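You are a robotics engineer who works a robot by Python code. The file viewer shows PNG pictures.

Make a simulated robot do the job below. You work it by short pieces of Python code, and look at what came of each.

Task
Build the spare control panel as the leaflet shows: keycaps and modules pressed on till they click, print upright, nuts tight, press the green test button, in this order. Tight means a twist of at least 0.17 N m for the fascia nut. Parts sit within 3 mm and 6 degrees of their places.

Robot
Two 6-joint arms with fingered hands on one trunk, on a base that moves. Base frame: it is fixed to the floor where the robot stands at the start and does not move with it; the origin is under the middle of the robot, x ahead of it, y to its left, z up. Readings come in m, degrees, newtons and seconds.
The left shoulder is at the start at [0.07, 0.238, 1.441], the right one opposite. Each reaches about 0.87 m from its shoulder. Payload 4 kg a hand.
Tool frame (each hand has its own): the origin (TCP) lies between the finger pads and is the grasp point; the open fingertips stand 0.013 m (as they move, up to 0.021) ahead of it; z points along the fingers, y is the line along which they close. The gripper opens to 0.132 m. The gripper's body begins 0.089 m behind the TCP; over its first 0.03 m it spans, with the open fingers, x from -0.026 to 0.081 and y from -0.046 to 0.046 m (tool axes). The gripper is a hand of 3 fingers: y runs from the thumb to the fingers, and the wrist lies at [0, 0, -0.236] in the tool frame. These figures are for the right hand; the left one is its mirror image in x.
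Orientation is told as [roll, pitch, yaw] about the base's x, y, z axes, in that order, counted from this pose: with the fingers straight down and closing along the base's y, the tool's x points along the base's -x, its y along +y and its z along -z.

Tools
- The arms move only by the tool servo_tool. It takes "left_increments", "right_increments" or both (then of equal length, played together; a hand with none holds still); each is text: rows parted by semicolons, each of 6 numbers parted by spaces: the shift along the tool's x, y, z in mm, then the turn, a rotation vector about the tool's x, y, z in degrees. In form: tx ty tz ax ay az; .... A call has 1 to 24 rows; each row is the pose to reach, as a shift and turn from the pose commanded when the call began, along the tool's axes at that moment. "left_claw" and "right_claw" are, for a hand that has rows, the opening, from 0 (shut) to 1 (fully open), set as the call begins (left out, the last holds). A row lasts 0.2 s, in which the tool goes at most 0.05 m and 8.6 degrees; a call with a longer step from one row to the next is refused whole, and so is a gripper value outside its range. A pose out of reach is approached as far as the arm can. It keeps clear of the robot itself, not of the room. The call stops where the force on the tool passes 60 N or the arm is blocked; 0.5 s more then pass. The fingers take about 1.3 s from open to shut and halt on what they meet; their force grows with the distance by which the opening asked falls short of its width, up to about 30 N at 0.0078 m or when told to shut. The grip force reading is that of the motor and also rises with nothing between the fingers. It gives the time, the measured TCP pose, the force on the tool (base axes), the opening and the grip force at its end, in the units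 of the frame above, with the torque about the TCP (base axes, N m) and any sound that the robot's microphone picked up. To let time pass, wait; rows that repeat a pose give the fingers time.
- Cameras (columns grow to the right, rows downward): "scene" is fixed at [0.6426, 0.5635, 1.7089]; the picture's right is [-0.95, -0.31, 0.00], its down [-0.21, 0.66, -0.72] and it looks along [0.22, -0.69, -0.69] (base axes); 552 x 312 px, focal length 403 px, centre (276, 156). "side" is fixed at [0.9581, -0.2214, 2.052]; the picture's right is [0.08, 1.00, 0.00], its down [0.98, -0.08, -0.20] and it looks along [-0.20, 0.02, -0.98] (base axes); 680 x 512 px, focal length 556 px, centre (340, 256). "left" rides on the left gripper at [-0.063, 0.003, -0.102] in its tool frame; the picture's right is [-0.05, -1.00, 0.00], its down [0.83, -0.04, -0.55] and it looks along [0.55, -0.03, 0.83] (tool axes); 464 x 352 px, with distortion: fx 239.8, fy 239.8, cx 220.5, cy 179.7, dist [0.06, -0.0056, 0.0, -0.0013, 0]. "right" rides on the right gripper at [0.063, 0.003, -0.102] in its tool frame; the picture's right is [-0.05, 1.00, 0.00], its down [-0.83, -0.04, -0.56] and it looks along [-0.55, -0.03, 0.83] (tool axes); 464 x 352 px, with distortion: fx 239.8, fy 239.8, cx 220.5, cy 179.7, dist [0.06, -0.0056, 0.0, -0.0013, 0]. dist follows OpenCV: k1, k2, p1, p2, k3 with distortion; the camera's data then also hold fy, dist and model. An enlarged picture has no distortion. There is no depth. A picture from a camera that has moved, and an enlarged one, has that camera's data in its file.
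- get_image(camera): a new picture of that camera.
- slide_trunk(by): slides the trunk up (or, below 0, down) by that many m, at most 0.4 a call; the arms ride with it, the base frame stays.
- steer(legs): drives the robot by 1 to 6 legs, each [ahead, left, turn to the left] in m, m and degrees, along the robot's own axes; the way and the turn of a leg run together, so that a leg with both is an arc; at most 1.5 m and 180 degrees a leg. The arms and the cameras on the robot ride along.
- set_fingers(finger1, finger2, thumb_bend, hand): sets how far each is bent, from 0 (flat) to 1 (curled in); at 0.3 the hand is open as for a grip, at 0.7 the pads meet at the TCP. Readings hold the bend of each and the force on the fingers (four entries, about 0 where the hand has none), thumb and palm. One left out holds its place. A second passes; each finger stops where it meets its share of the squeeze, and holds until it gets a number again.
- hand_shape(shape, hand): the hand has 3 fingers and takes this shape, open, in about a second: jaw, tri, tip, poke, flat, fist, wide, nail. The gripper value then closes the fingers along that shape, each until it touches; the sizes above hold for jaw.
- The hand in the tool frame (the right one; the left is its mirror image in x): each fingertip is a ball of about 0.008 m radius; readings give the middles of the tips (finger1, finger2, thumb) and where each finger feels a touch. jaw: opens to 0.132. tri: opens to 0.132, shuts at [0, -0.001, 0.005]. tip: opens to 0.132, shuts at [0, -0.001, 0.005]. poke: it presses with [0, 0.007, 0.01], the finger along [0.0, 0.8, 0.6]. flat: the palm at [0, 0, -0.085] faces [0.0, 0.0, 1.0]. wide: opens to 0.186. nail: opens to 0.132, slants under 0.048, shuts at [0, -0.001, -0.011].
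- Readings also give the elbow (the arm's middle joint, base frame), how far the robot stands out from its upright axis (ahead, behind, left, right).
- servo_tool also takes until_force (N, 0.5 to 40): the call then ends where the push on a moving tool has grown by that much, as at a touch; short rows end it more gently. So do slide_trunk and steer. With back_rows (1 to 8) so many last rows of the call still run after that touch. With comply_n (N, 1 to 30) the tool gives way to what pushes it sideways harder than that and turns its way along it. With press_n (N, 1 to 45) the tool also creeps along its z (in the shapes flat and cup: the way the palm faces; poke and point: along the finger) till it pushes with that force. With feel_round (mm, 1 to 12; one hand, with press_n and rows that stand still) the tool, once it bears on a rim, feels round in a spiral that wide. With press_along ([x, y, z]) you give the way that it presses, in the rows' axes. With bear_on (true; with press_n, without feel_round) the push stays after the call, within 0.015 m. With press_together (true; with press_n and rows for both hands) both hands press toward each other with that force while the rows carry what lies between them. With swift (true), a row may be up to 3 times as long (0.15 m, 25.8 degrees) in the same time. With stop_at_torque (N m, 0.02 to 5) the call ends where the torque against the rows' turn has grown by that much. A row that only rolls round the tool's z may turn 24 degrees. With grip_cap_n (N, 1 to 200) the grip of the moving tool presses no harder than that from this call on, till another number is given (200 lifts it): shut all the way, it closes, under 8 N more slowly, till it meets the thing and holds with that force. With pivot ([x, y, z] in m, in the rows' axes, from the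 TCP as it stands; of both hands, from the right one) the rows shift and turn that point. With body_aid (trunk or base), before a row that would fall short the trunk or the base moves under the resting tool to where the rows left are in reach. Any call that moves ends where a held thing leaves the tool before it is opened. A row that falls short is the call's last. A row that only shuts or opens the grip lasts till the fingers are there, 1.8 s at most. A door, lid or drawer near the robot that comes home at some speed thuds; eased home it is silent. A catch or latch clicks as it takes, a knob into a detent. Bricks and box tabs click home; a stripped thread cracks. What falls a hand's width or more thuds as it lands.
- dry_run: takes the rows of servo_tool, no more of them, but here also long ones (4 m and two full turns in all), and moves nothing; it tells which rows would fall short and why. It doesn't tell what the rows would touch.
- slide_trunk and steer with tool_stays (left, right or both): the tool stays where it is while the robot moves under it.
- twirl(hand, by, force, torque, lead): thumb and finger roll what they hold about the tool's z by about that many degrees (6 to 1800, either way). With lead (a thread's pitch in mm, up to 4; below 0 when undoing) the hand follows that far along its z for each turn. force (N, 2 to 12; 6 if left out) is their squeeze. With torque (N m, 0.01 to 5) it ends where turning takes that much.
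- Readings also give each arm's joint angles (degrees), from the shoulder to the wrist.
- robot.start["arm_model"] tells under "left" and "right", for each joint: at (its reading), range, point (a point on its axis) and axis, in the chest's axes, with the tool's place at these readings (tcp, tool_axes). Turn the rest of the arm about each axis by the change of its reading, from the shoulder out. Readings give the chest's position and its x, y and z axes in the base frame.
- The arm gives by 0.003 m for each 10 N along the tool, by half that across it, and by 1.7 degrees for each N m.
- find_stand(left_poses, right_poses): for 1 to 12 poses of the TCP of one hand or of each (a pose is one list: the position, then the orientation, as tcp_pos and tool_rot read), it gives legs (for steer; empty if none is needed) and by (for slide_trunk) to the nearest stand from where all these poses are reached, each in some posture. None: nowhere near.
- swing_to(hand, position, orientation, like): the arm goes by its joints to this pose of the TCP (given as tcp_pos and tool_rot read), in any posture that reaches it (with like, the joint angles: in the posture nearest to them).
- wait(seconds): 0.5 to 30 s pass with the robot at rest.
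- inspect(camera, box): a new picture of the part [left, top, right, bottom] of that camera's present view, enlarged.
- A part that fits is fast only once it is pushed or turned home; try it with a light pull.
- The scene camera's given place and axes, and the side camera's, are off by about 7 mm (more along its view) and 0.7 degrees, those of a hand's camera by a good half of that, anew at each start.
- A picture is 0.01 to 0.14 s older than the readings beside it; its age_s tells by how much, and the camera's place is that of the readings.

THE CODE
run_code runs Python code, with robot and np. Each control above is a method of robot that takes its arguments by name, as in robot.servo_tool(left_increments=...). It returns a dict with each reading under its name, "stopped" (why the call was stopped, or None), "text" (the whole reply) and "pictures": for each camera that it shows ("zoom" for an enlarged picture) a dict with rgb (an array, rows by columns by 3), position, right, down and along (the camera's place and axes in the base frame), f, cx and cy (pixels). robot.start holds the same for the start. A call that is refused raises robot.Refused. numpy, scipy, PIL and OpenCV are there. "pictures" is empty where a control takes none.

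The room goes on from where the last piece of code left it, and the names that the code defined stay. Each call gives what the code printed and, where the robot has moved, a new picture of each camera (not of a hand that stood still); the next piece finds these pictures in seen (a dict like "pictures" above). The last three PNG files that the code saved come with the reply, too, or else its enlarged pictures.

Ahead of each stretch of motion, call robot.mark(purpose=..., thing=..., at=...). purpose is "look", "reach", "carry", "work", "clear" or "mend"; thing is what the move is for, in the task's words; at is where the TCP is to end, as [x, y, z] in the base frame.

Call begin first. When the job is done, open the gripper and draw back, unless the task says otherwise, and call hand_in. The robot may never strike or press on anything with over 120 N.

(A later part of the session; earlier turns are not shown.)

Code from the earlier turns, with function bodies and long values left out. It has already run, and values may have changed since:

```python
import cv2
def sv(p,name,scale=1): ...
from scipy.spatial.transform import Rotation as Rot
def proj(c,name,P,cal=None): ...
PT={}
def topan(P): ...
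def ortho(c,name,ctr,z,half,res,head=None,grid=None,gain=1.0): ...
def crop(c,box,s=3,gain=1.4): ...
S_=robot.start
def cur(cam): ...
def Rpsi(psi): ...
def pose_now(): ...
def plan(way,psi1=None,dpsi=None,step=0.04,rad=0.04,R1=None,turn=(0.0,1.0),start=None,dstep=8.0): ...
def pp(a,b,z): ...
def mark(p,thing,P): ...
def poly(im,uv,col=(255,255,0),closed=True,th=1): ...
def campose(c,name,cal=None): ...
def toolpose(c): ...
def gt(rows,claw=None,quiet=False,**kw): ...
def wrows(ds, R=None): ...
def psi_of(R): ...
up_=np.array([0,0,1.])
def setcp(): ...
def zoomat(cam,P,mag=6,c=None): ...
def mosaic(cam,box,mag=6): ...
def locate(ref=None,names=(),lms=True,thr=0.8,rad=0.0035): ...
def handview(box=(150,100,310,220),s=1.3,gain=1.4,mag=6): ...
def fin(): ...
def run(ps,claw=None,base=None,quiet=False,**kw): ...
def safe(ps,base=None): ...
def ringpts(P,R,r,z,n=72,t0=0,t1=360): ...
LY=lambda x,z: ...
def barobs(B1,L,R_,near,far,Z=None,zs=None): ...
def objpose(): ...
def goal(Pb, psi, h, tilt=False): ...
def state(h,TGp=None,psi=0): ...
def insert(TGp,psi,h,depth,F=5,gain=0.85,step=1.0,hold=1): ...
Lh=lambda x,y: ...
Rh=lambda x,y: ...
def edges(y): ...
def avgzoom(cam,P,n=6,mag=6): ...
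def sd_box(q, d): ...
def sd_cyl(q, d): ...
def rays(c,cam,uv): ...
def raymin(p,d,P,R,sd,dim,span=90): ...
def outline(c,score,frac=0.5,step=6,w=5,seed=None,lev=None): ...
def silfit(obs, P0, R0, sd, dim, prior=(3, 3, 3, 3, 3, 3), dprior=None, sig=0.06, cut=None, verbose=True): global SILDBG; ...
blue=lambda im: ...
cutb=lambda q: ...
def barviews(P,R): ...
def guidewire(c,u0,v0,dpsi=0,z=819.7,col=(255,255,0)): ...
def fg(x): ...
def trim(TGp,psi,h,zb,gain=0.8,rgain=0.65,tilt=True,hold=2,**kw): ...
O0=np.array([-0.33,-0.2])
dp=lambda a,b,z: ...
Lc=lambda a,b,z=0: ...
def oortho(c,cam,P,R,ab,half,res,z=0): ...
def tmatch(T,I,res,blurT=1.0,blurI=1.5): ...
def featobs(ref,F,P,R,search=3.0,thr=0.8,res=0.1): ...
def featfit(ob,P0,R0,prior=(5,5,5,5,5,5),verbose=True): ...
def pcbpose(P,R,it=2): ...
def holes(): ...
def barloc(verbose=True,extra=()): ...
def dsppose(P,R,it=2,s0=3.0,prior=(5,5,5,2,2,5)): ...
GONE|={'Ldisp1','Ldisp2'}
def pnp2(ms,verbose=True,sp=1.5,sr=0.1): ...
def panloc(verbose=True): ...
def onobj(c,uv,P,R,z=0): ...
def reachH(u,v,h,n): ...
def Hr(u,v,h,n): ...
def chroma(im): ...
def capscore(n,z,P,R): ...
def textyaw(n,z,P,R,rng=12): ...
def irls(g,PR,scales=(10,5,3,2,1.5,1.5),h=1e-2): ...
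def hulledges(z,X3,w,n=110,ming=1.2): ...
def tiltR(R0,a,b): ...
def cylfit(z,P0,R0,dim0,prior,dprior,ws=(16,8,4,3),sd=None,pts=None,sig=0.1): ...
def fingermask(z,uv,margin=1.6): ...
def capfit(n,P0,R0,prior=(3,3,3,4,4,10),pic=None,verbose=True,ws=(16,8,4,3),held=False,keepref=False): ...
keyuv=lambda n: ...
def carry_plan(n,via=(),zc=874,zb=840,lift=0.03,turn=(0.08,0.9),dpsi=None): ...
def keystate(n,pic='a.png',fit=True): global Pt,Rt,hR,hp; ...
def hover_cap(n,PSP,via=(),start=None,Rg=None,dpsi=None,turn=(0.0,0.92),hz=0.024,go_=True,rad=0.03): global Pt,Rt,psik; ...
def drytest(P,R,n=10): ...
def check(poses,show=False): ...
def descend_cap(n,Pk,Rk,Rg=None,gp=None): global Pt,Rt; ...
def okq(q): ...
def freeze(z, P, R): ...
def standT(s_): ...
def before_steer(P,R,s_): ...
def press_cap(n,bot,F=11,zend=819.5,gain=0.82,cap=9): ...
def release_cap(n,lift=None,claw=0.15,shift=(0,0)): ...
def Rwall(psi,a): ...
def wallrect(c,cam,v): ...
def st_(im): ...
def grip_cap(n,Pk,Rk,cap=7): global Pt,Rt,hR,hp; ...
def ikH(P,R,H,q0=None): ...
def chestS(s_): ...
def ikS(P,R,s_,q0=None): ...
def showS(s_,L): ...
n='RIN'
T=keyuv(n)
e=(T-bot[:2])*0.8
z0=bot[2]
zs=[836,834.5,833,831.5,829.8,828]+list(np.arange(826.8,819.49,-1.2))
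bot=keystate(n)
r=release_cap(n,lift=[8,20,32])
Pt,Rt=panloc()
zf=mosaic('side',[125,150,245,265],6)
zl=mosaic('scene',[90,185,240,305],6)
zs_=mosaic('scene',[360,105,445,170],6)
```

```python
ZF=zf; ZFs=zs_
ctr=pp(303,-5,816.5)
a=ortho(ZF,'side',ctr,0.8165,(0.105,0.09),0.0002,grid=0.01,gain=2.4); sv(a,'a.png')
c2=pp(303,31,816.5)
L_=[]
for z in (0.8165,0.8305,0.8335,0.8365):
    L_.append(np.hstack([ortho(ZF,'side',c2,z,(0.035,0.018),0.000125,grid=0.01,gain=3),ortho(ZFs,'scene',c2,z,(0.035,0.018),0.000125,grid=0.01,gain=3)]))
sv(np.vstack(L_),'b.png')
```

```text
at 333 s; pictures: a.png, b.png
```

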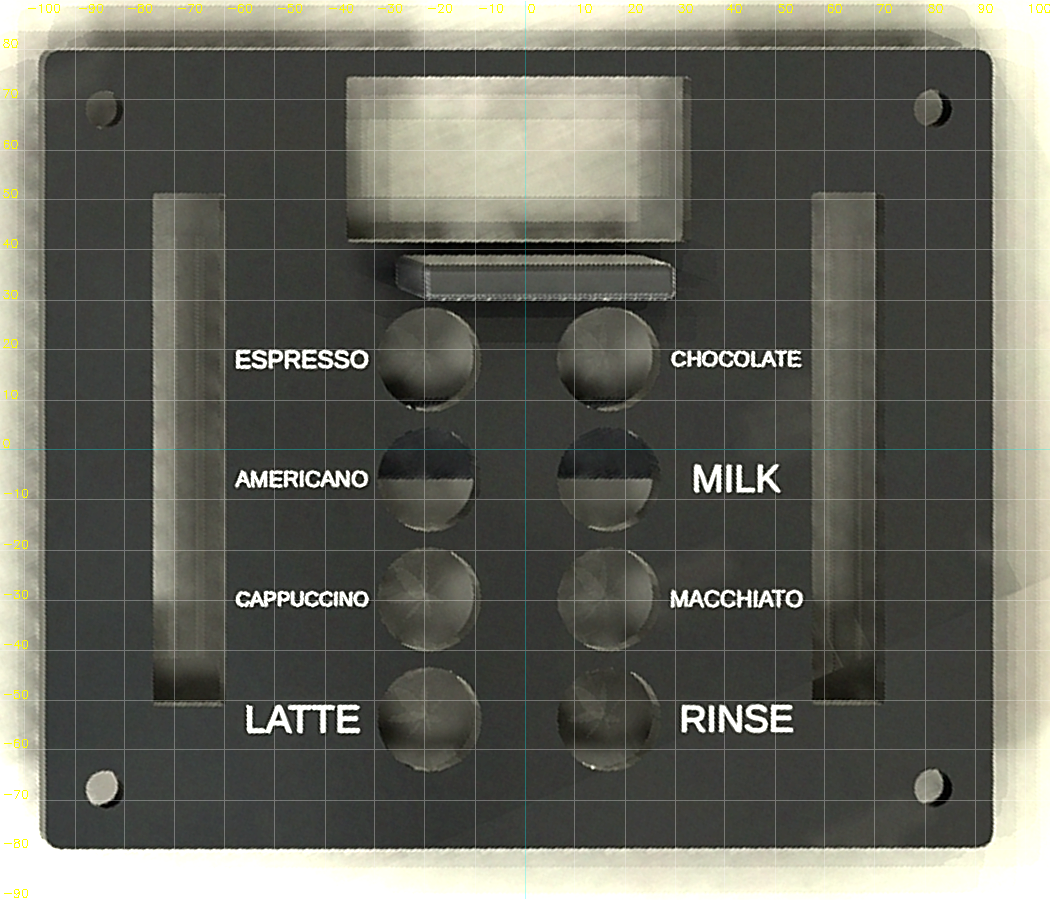

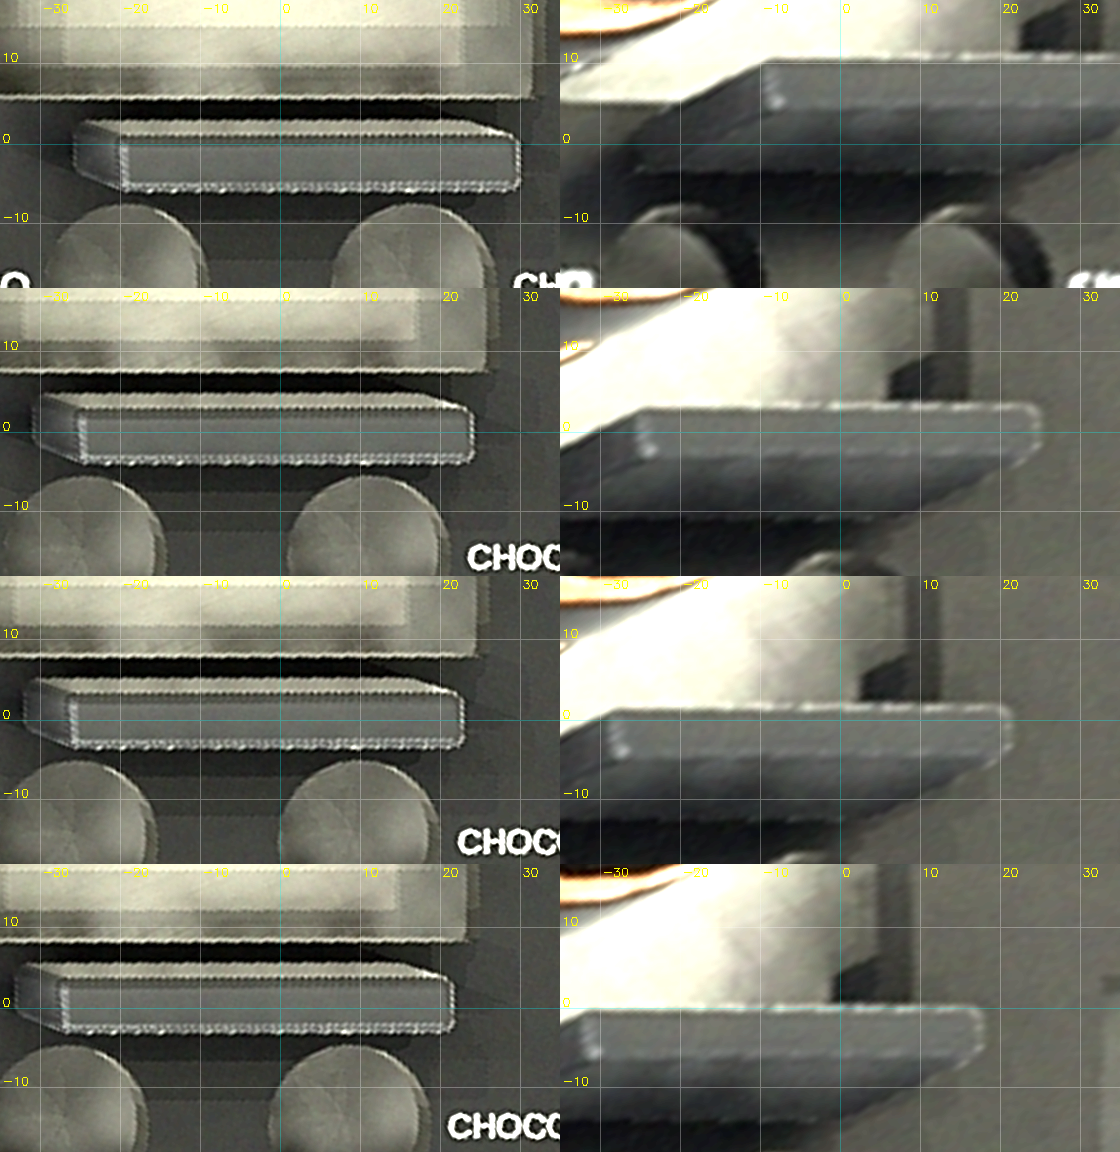

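```python
Pt,Rt=panloc()
KV=mosaic('right',[85,55,420,300],6); KVpose=(Pt.copy(),Rt.copy())
PO=dp(0,0,0); PO[2]=0.0
KVref=freeze(KV,dp(0,0,800),Rpsi(0))
L_=[]
for (a,b) in [(83,-68),(-83,-68),(83,68),(-83,68)]:
    X=dp(a,b,834); z=zoomat('right',X,mag=6); c_=proj(z,'right',X); 
    d=crop(z,(max(0,c_[0]-120),max(0,c_[1]-120),c_[0]+120,c_[1]+120),2.2,1.3); im=d['rgb'].copy()
    for r_,z_ in [(7,828),(3,828),(3,838),(2,840)]:
        poly(im,proj(d,'right',ringpts(dp(a,b,z_),Rpsi(0),r_,0)))
    L_.append(cv2.resize(im,(528,528)))
sv(np.vstack([np.hstack(L_[:2]),np.hstack(L_[2:])]),'a.png')
sv(np.clip(KV['rgb']*1.2,0,255).astype(np.uint8),'b.png',0.55)
```

```text
pnp [-0.2   0.48 -1.66] [-0.03 -0.08  0.05] n 12 med 0.023 out 0 tool [ 21.72 -53.78 874.25] psi 10.30
at 333 s; pictures: z.png, a.png, b.png
```

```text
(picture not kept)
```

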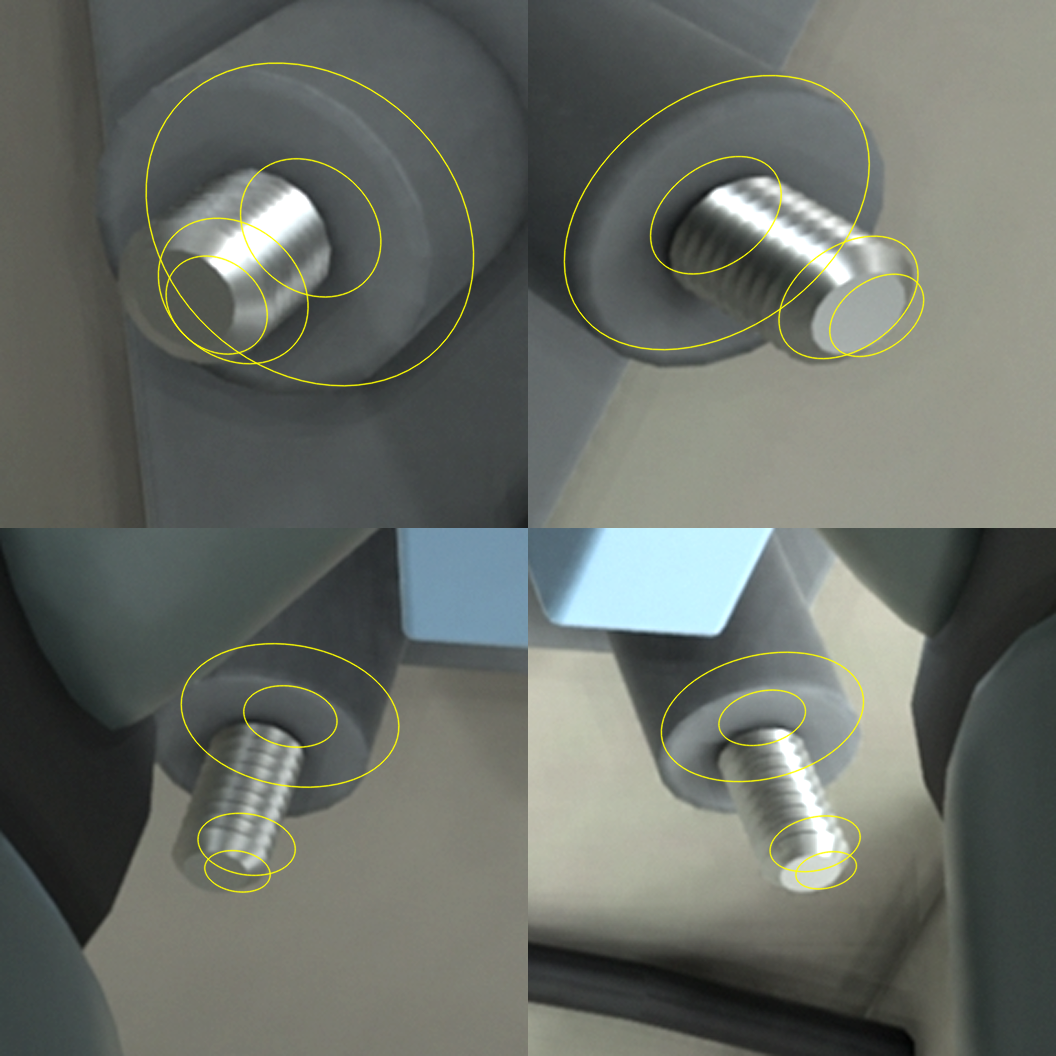

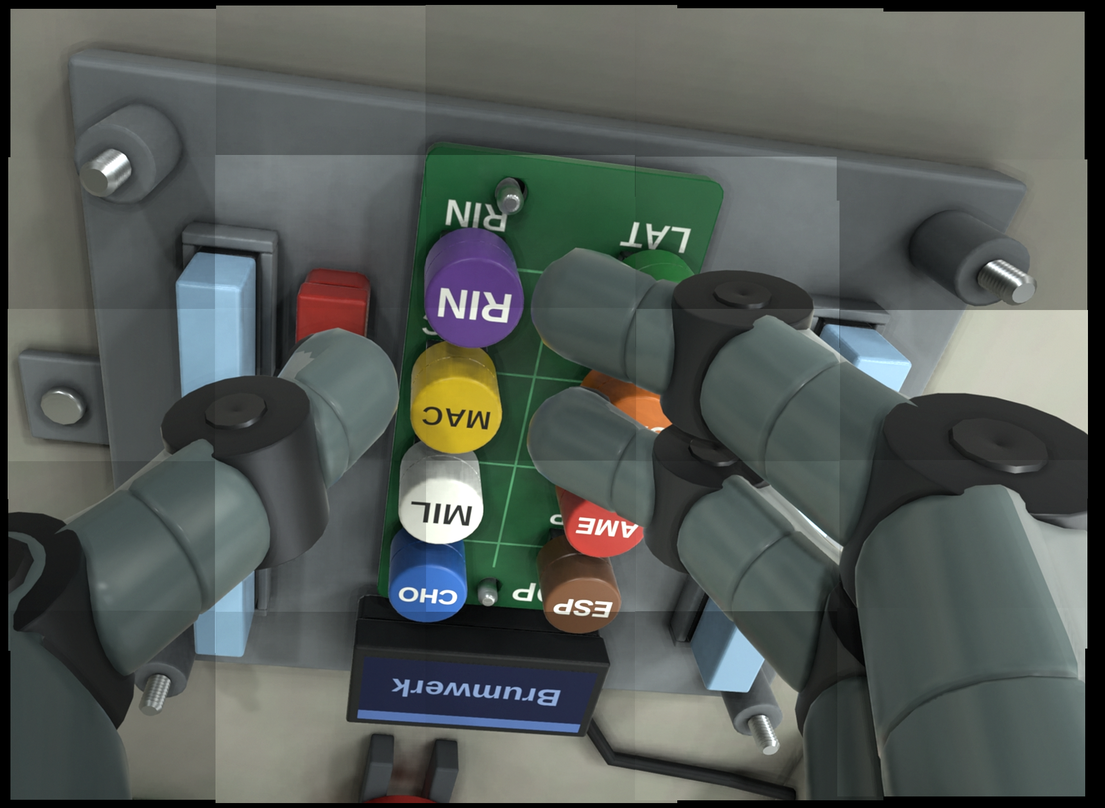

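```python
STUD={'NR':(83,-68),'NL':(-83,-68),'FR':(83,68),'FL':(-83,68)}
ZS={k:zoomat('right',dp(a,b,836),mag=6) for k,(a,b) in STUD.items()}
rowsA=[ortho(ZS[k],'right',dp(a,b,840),0.840,0.008,0.00005,grid=0.002,gain=1.4) for k,(a,b) in STUD.items()]
rowsB=[ortho(ZS[k],'right',dp(a,b,831),0.831,0.010,0.0000625,grid=0.002,gain=1.8) for k,(a,b) in STUD.items()]
sv(np.vstack([np.hstack(rowsA),np.hstack(rowsB)]),'a.png',1.2)
print(np.round(topan(campose(ZS['NR'],'right')[0])*1000,1))
```

```text
[  33.9 -112.   973.1]
at 333 s; pictures: a.png
```

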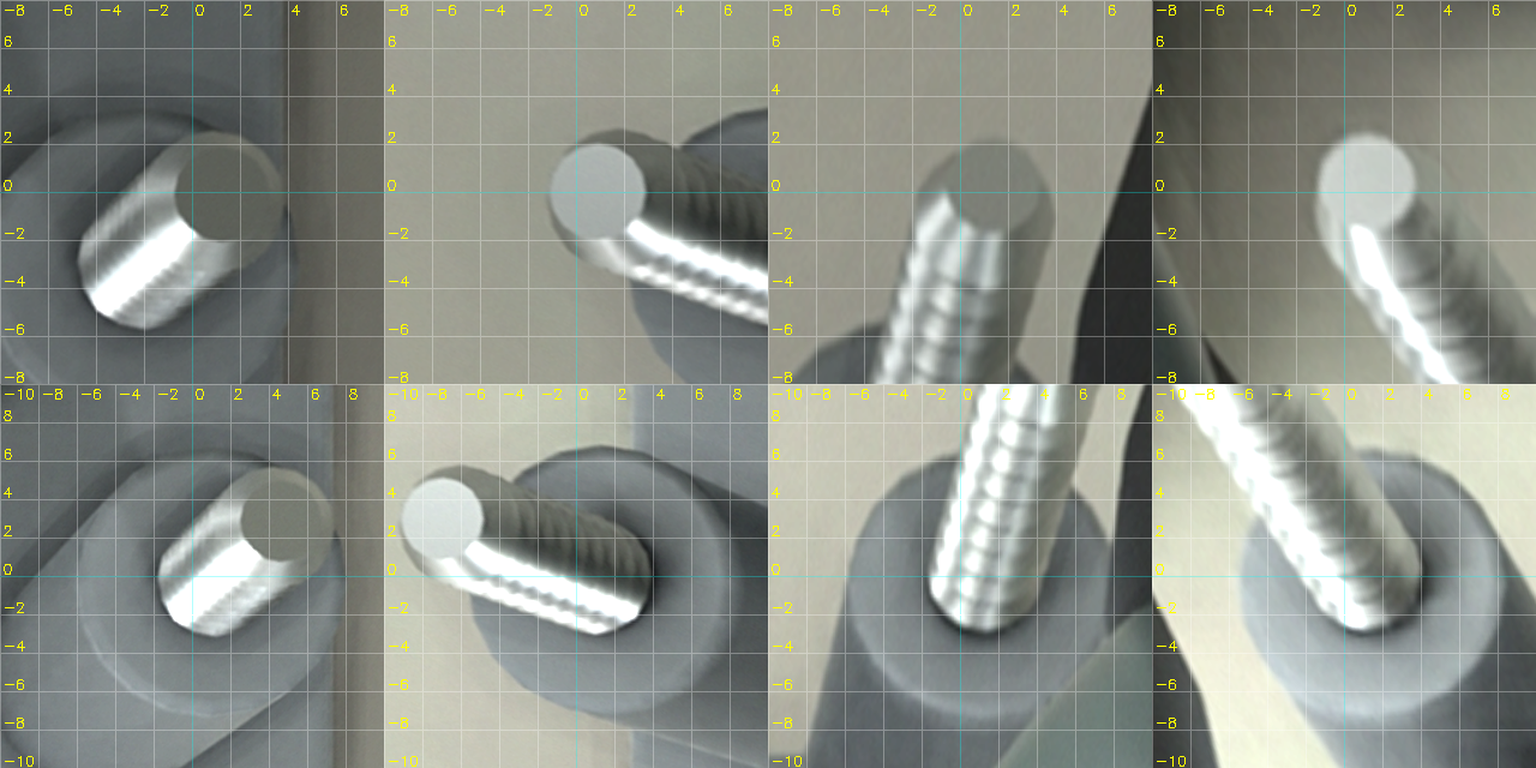

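```python
O1=np.array([O0[0]+1.1,O0[1]+0.0])
sp=lambda a,b,z: pp(a+O1[0],b+O1[1],z)
KVref=freeze(KV,sp(0,0,842.6),Rpsi(0))
Pf0=pp(301.65,-4.73,816.5); Rf0=Rpsi(0.05)
FASref=(ZF,'side',Pf0.copy(),Rf0.copy())
Hv=pp(301.65,30.8,856)
ps=plan([pp(60,-40,880),pp(260,22,868),Hv],R1=Rpsi(-90),dpsi=-90-psi_of(Rt),start=(Pt,Rt),turn=(0.03,0.95),rad=0.03); ps+=[ps[-1]]
print([tuple(int(x) for x in np.round(topan(p[0])*1000)) for p in ps])
if safe(ps):
    mark('reach','fascia',Hv); r=run(ps,claw=0.17)
    Pt,Rt=locate()
```

```text
[(35, -49, 876), (54, -42, 878), (73, -36, 879), (93, -30, 878), (112, -24, 877), (131, -18, 876), (151, -12, 875), (170, -6, 873), (189, 0, 872), (208, 6, 871), (228, 12, 870), (247, 18, 868), (266, 23, 865), (286, 27, 861), (302, 31, 856), (302, 31, 856)]
rows 16 ik err 0.0000 qmin [-50.   1.   0.  96.   3. -89. -23.] qmax [ -7.  37.   0. 113.  27. -58.  90.] qend [-50.  37.   0. 111.  27. -58.  90.]
t 337.0 stop None | pan [299.9  28.4 855. ] rpy [-0.1, 0.2] psi -90.0 F [0.0, -0.3, 0.1] T [-0.02, -0.02, -0.02] w 0.022 gf 0.1 q [-50.0, 36.4, 0.0, 111.6, 26.8, -58.2, 89.8] H 1.4672
   extra {"right joints allow a turn about the tool's z of": [80.0, -260.0]}
pnp [-2.04 -0.39 -0.59] [ 0.05 -0.03 -0.08] Llatte(-0.1,0.1) Lesp(-0.0,0.0) Lchoc(0.1,-0.1)
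tool [298.22  27.55 853.92] psi -90.13 reading [299.9  28.4 855. ]
at 337 s; pictures: scene, right, side, z.png
```

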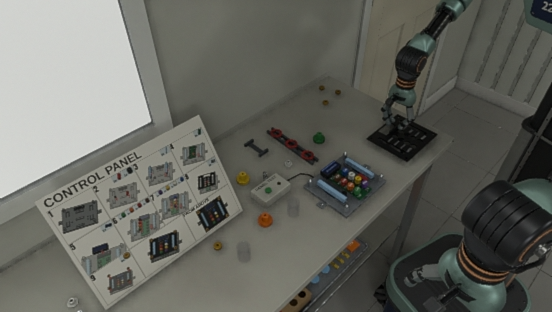

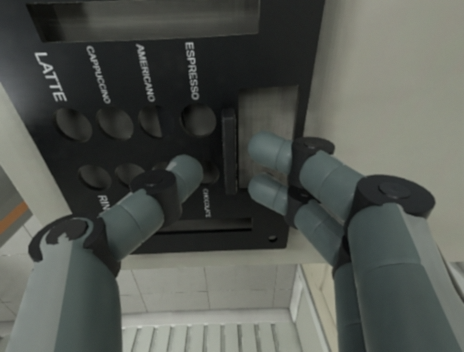

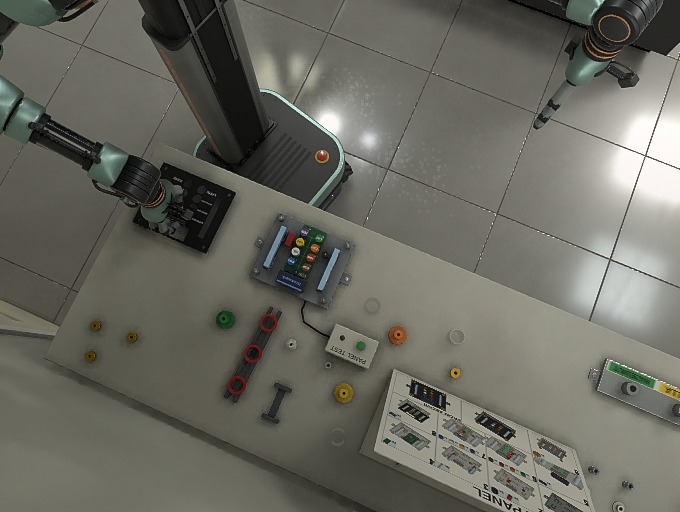

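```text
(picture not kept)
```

```python
FASF=[((a,b),4.0) for b in (18,-6,-30,-54) for a in (-52,-44,-36,36,44,52)]
def fasloc(P,R,ref=None,sr=(3.0,1.0)):
    c=setcp()
    for s in sr:
        ob=featobs(ref or FASref,FASF,P,R,search=s,thr=0.8)
        Pq,Rq=pnp2([(z,P+R@m,uv,0.05,'') for z,m,uv in ob],verbose=s==sr[-1],sp=3,sr=0.5)
    fin(); return Pq,Rq
Pt,Rt=fasloc(Pf0,Rf0)
def faswire(im,c,cam,P,R,col=(255,255,0)):
    W=lambda L,z=0:[P+R@Lc(a,b,z) for a,b in L]
    rect=lambda a0,a1,b0,b1:[(a0,b0),(a1,b0),(a1,b1),(a0,b1)]
    for L,z in [(rect(-95,95,-80,80),0),(rect(-34.5,34.5,41.5,74.5),0),(rect(59,73,-51,51),0),(rect(-73,-59,-51,51),0),(rect(-25,25,32,39),14)]:
        poly(im,proj(c,cam,np.array(W(L,z))),col)
    for a,b in STUD.values(): poly(im,proj(c,cam,ringpts(P+R@Lc(a,b),R,3.7,0)),col)
    for a in (-18,18):
        for b in (18,-6,-30,-54): poly(im,proj(c,cam,ringpts(P+R@Lc(a,b),R,10.25,0)),col)
FV=mosaic('right',[0,0,330,260],5)
d=crop(FV,(0,0,FV['rgb'].shape[1],FV['rgb'].shape[0]),0.85,2.0); faswire(d['rgb'],d,'right',Pf0,Rf0); sv(d,'a.png')
ZP=mosaic('side',[240,200,365,320],6)
sv(ortho(ZP,'side',sp(0,0,840),0.8403,(0.105,0.09),0.0002,grid=None,gain=1.5),'b.png')
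```

```text
pnp [-1.75 -0.24 -0.53] [ 0.12 -0.11 -0.21] n 16 med 0.017 out 0 tool [298.27  27.66 853.87] psi -90.07
at 337 s; pictures: z.png, a.png, b.png
```

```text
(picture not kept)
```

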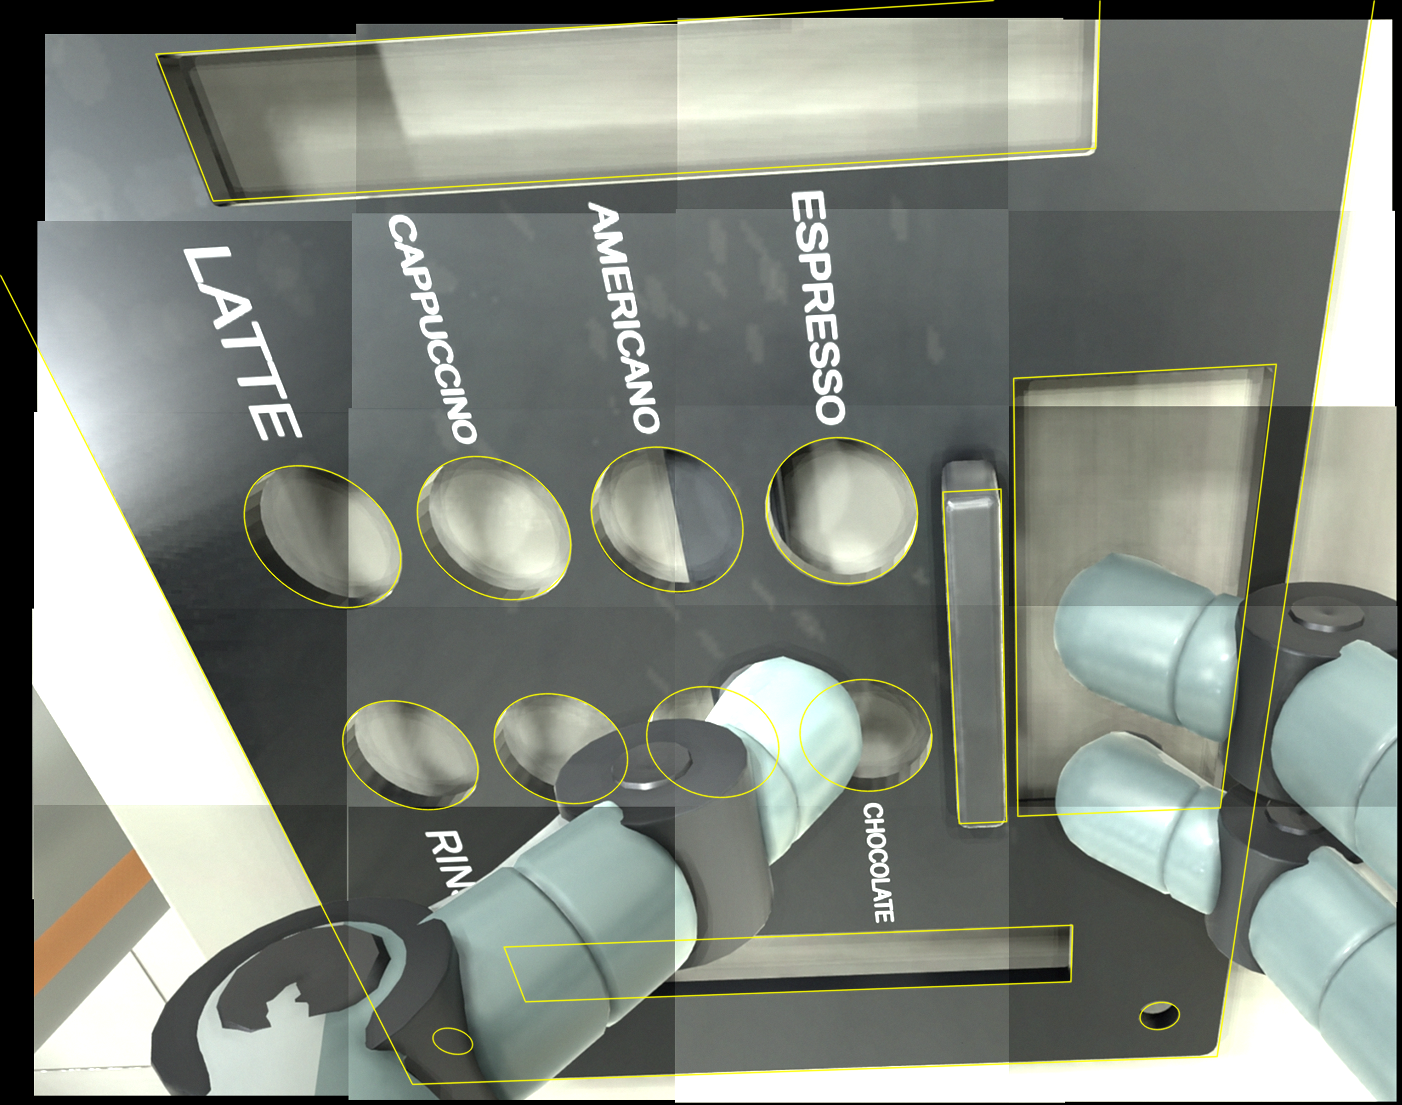

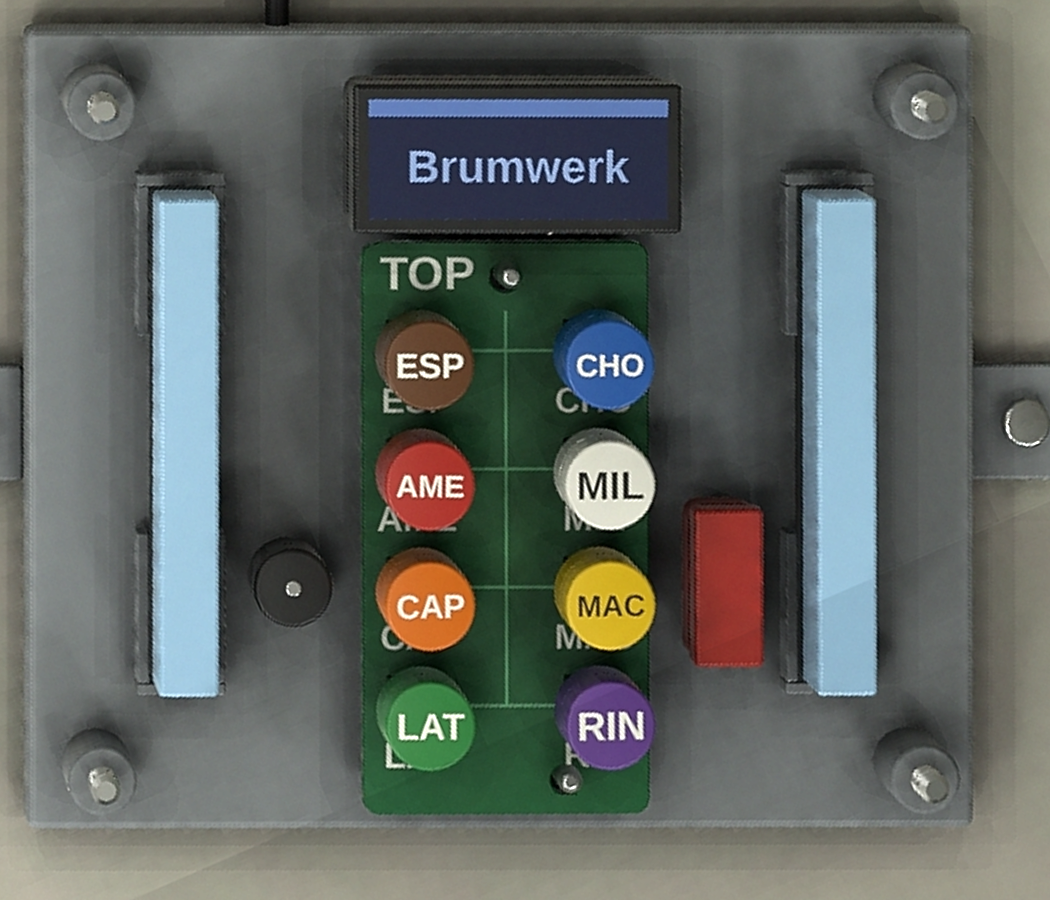

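```python
FVref=freeze(FV,Pf0,Rf0)
Rg=Rpsi(-90); Pg=Pf0+Rf0@Lc(0,35.2,15.0)
lat=(Pg-Pt)*np.array([1,1,0]); Pg2=Pg-lat*0.12+up_*0.0003; dz=Pt[2]-Pg2[2]
mark('reach','fascia',Pg)
ps=[(Pg2+up_*dz*f,Rg) for f in (0.75,0.45,0.2,0.06,0,0)]
r=run(ps,until_force=4)
Pt,Rt=fasloc(Pf0,Rf0,ref=FVref)
print('rib top in tool',np.round(Rt.T@(Pf0+Rf0@Lc(0,35.5,14)-Pt)*1000,2), S_['right_fingertips'])
sv(handview((150,90,320,230),1.0,1.8),'a.png')
```

```text
t 338.5 stop None | pan [304.   32.4 832.3] rpy [0.1, -0.1] psi -90.2 F [-1.1, 0.5, 1.0] T [0.0, 0.01, 0.01] w 0.022 gf 0.0 q [-47.4, 32.9, 0.0, 106.5, 25.8, -57.1, 85.7] H 1.4672
   extra {"right joints allow a turn about the tool's z of": [80.0, -250.0]}
pnp [-0.25 -1.64  0.34] [ 0.16 -0.17 -0.11] n 13 med 0.011 out 0 tool [302.11  31.38 831.6 ] psi -90.04
rib top in tool [ 0.5  -0.61  1.1 ] [[0.0119, 0.0184, 0.006], [-0.0121, 0.0196, 0.0043], [0.0003, -0.0197, 0.0043]]
at 339 s; pictures: scene, right, side, z.png, a.png
```

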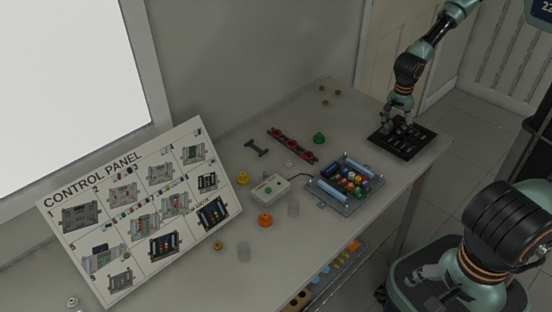

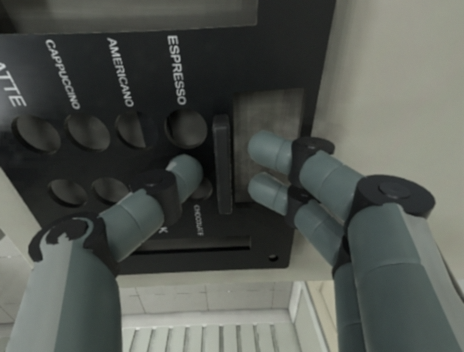

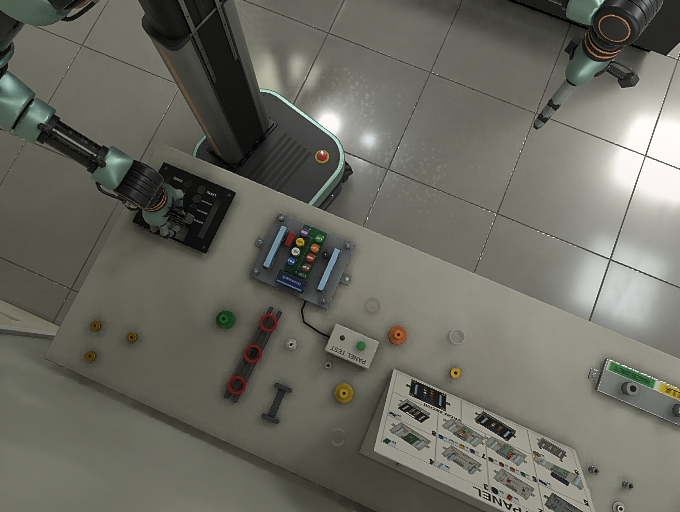

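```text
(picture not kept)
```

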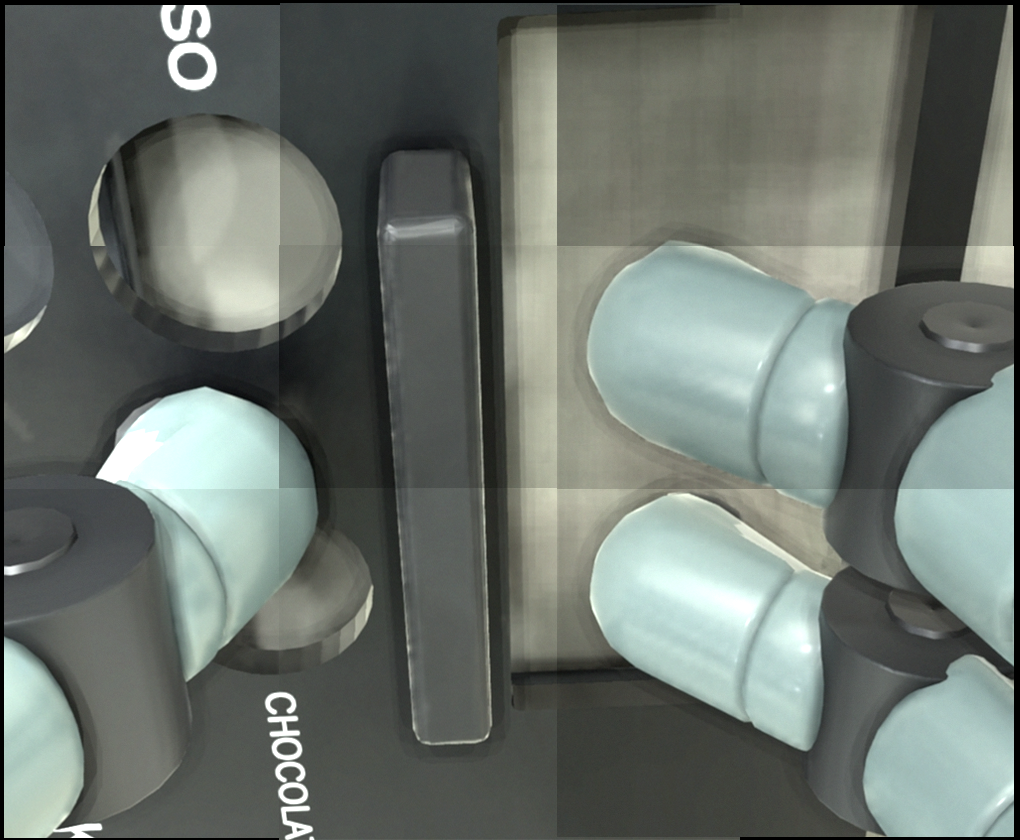

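```python
r=gt([(0,0,0)]*3,claw=0,grip_cap_n=22)
for k in ('Llatte','Lrinse','Lmilk','Lesp','Lchoc'): GONE.add(k)
def fasheld(P,R,sr=(3.0,1.0),verbose=True):
    # pose of the fascia seen from the hand, for the present camera pose estimate
    for s in sr:
        ob=featobs(FVref,FASF,P,R,search=s,thr=0.8); P,R=featfit(ob,P,R,verbose=verbose and s==sr[-1])
    fin(); return P,R
Pf,Rf=fasheld(Pf0,Rf0)
Pt,Rt=toolpose(cur('right')); hp=Rt.T@(Pf-Pt); hR=Rt.T@Rf
print('rib top in tool',np.round(Rt.T@(Pf+Rf@Lc(0,35.5,14)-Pt)*1000,2),'tilt',np.round(Rot.from_matrix(Rpsi(0).T@Rf).as_rotvec(degrees=True),2), S_['right_fingertips'],S_['right_finger forces'])
```

```text
t 340.2 stop None | pan [303.9  32.8 832.4] rpy [0.1, -0.1] psi -90.2 F [0.3, -0.5, -0.2] T [0.0, -0.03, -0.01] w 0.0018 gf 22.1 q [-47.3, 32.8, 0.0, 106.4, 25.7, -57.1, 85.7] H 1.4672
   extra {'left_mean force': [-0.01, 0.07, 0.06], 'right_mean force': [0.05, 0.19, 0.12], 'right_touch': [[0.0112, 0.0022, 0.0058], [-0.0124, 0.0032, 0.0049], [-0.0004, -0.0049, 0.0045]], "right joints allow a turn about the tool's z of": [80.0, -250.0]}
feat [ 0.   -0.01  0.01  0.03  0.04 -0.01] +- [0.03 0.02 0.05 0.07 0.08 0.02] n 12 med 0.012 out 0
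rib top in tool [ 1.76 -1.67 -0.72] tilt [ 0.01  0.06 -1.04] [[0.0118, 0.0075, 0.0058], [-0.0117, 0.0078, 0.0055], [-0.0006, -0.0099, 0.0038]] [11.0, 9.9, 0.1, 0.0, 20.9, 0.0]
at 340 s; pictures: scene, right, side, z.png
```

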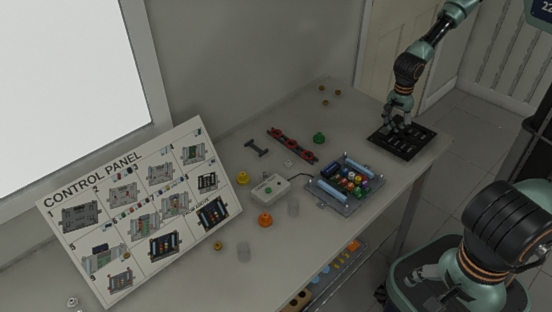

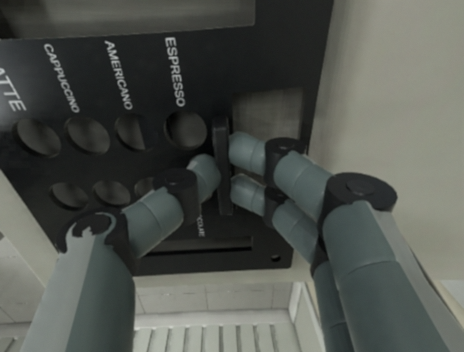

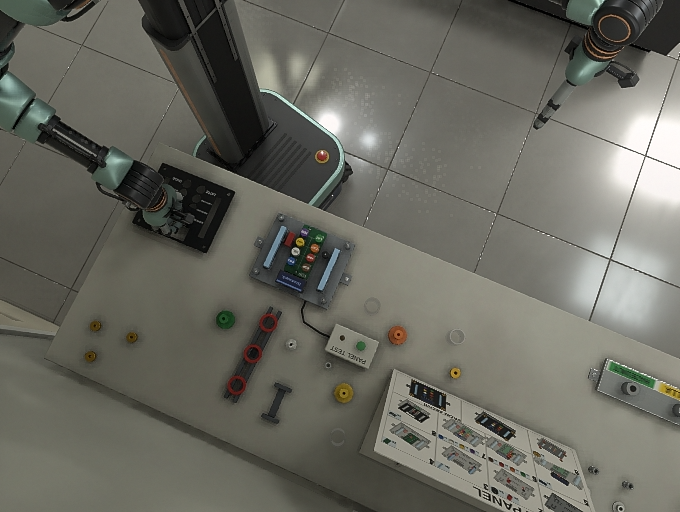

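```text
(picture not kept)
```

```python
def fasheld(sr=(3.0,1.0),verbose=True,newpose=True):
    global hp,hR,Pt,Rt
    if newpose: c=setcp(); Pt,Rt=toolpose(c)
    P,R=objpose()
    for s in sr:
        ob=featobs(FVref,FASF,P,R,search=s,thr=0.8); P,R=featfit(ob,P,R,verbose=verbose and s==sr[-1])
    fin(); hp=Rt.T@(P-Pt); hR=Rt.T@R
    print('rib top in tool',np.round(Rt.T@(P+R@Lc(0,35.5,14)-Pt)*1000,2),'tilt',np.round(Rot.from_matrix(Rpsi(0).T@R).as_rotvec(degrees=True),2),'centre',np.round(topan(P)*1000,2)); return P,R
Pf,Rf=fasheld(sr=(4,2,1))
print(np.round(topan(Pt)*1000,2))
```

```text
feat [-0. -0.  0. -0. -0.  0.] +- [0.03 0.02 0.05 0.07 0.08 0.02] n 12 med 0.008 out 0
rib top in tool [ 0.31 -0.53  0.48] tilt [ 0.1  -0.24 -0.89] centre [303.83  -3.43 815.76]
[303.56  32.53 830.4 ]
at 340 s; pictures: z.png
```

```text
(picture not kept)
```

```python
mark('carry','fascia',sp(0,35.5,885))
r=gt(wrows([(0,0,2),(0,0,6),(0,0,13),(0,0,22),(0,0,30)],Rt))
print(S_['right_fingertips'],S_['right_finger forces'])
Pf,Rf=fasheld(sr=(6,3,1))
```

```text
t 341.7 stop None | pan [302.9  32.7 861.9] rpy [0.2, -0.1] psi -90.2 F [0.3, 0.4, -1.9] T [-0.01, 0.0, -0.02] w 0.0018 gf 21.6 q [-51.6, 39.0, 0.0, 113.0, 27.2, -57.9, 92.1] H 1.4672
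   extra {'right_touch': [[0.0113, 0.0019, 0.0065], [-0.0132, 0.0031, 0.0047], [-0.0004, -0.0045, 0.0041]], "right joints allow a turn about the tool's z of": [80.0, -260.0]}
[[0.0118, 0.0075, 0.0058], [-0.0117, 0.0078, 0.0055], [-0.0006, -0.0099, 0.0038]] [10.9, 9.9, 0.0, 0.0, 20.8, 0.0]
feat [-0.  0. -0. -0. -0.  0.] +- [0.03 0.01 0.05 0.07 0.08 0.02] n 13 med 0.011 out 0
rib top in tool [ 0.34 -0.57  0.54] tilt [ 0.48 -0.69 -0.95] centre [304.65  -2.84 846.2 ]
at 342 s; pictures: scene, right, side, z.png
```

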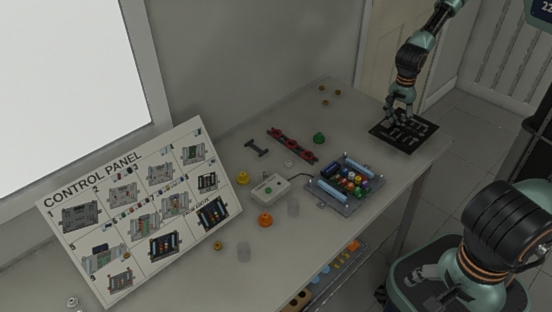

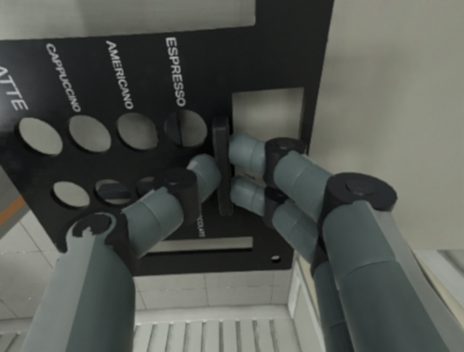

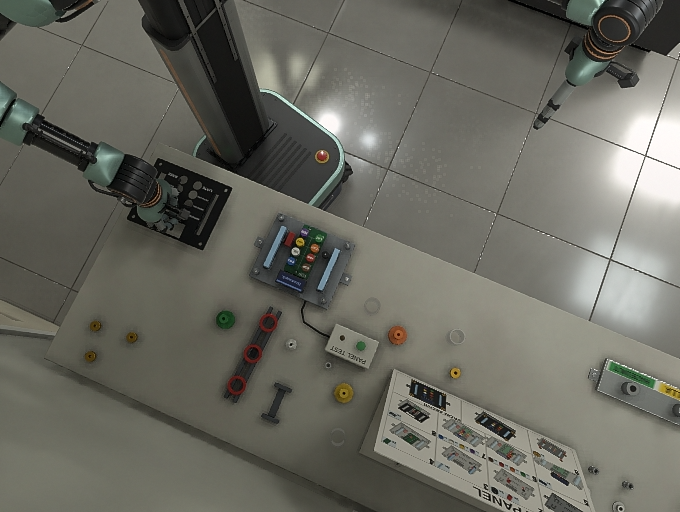

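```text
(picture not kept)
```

```python
Pt=pose_now()[0]+pp(-1.0,0,-0.3)-pp(0,0,0)
Pg,Rg=goal(sp(-0.2,-0.35,854),0,0,tilt=True)
ps=plan([Pt+pp(-45,0,22)-pp(0,0,0),Pg+pp(30,0,13)-pp(0,0,0),Pg+up_*0.003],R1=Rg,dpsi=(psi_of(Rg)-psi_of(Rt)+180)%360-180,start=(Pt,Rt),rad=0.03,step=0.032)+[(Pg,Rg),(Pg,Rg)]
print([tuple(int(x) for x in np.round(topan(p[0])*1000)) for p in ps])
if safe(ps):
    mark('carry','fascia',Pg); r=run(ps)
    Pf,Rf=fasheld()
    sv(handview((0,60,330,280),0.7,1.5),'a.png')
```

```text
[(288, 33, 868), (260, 33, 879), (229, 33, 883), (199, 33, 883), (168, 34, 883), (137, 34, 883), (107, 35, 882), (76, 35, 882), (46, 35, 881), (15, 36, 876), (1, 36, 872), (1, 36, 869), (1, 36, 869)]
rows 13 ik err 0.0000 qmin [-49.  10.   0.  82.  11. -88.  75.] qmax [  4.  39.   0. 115.  28. -61.  92.] qend [  4.  10.   0.  82.  11. -86.  75.]
t 344.4 stop None | pan [  3.9  33.4 867.1] rpy [-0.4, 0.5] psi -91.2 F [0.2, 0.6, -1.2] T [-0.01, -0.04, 0.01] w 0.0018 gf 22.4 q [2.6, 10.0, 0.0, 83.9, 10.5, -86.0, 74.9] H 1.4677
   extra {'right_touch': [[0.0101, 0.0016, 0.0062], [-0.012, 0.0031, 0.0053], [0.0002, -0.0036, 0.0035]], "right joints allow a turn about the tool's z of": [90.0, -240.0]}
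feat [ 0.   -0.    0.01 -0.    0.    0.  ] +- [0.03 0.01 0.05 0.07 0.07 0.02] n 13 med 0.009 out 0
rib top in tool [ 0.3  -0.5   0.66] tilt [ 0.06 -0.46 -0.06] centre [  2.58  -2.84 852.81]
at 344 s; pictures: scene, right, side, z.png, a.png
```

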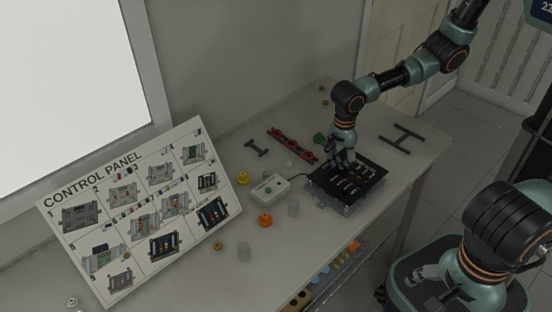

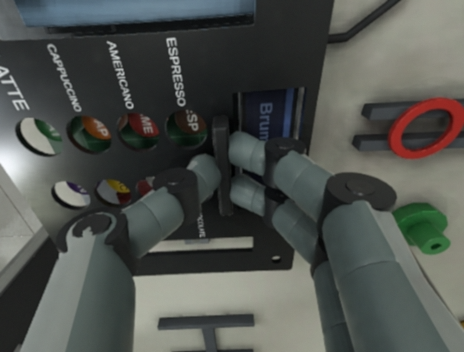

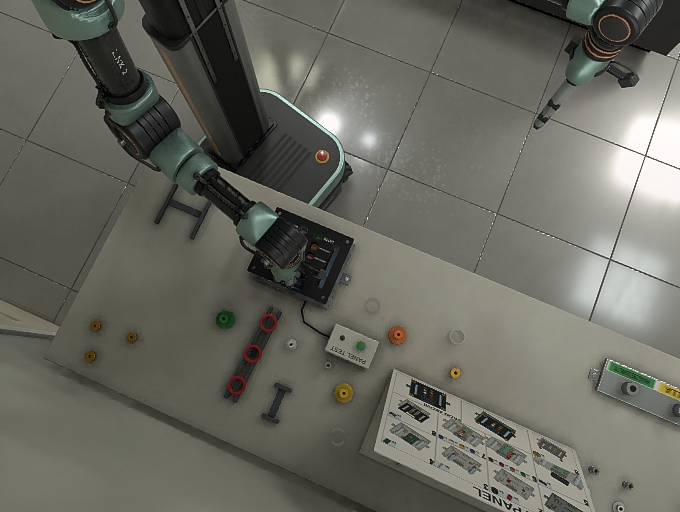

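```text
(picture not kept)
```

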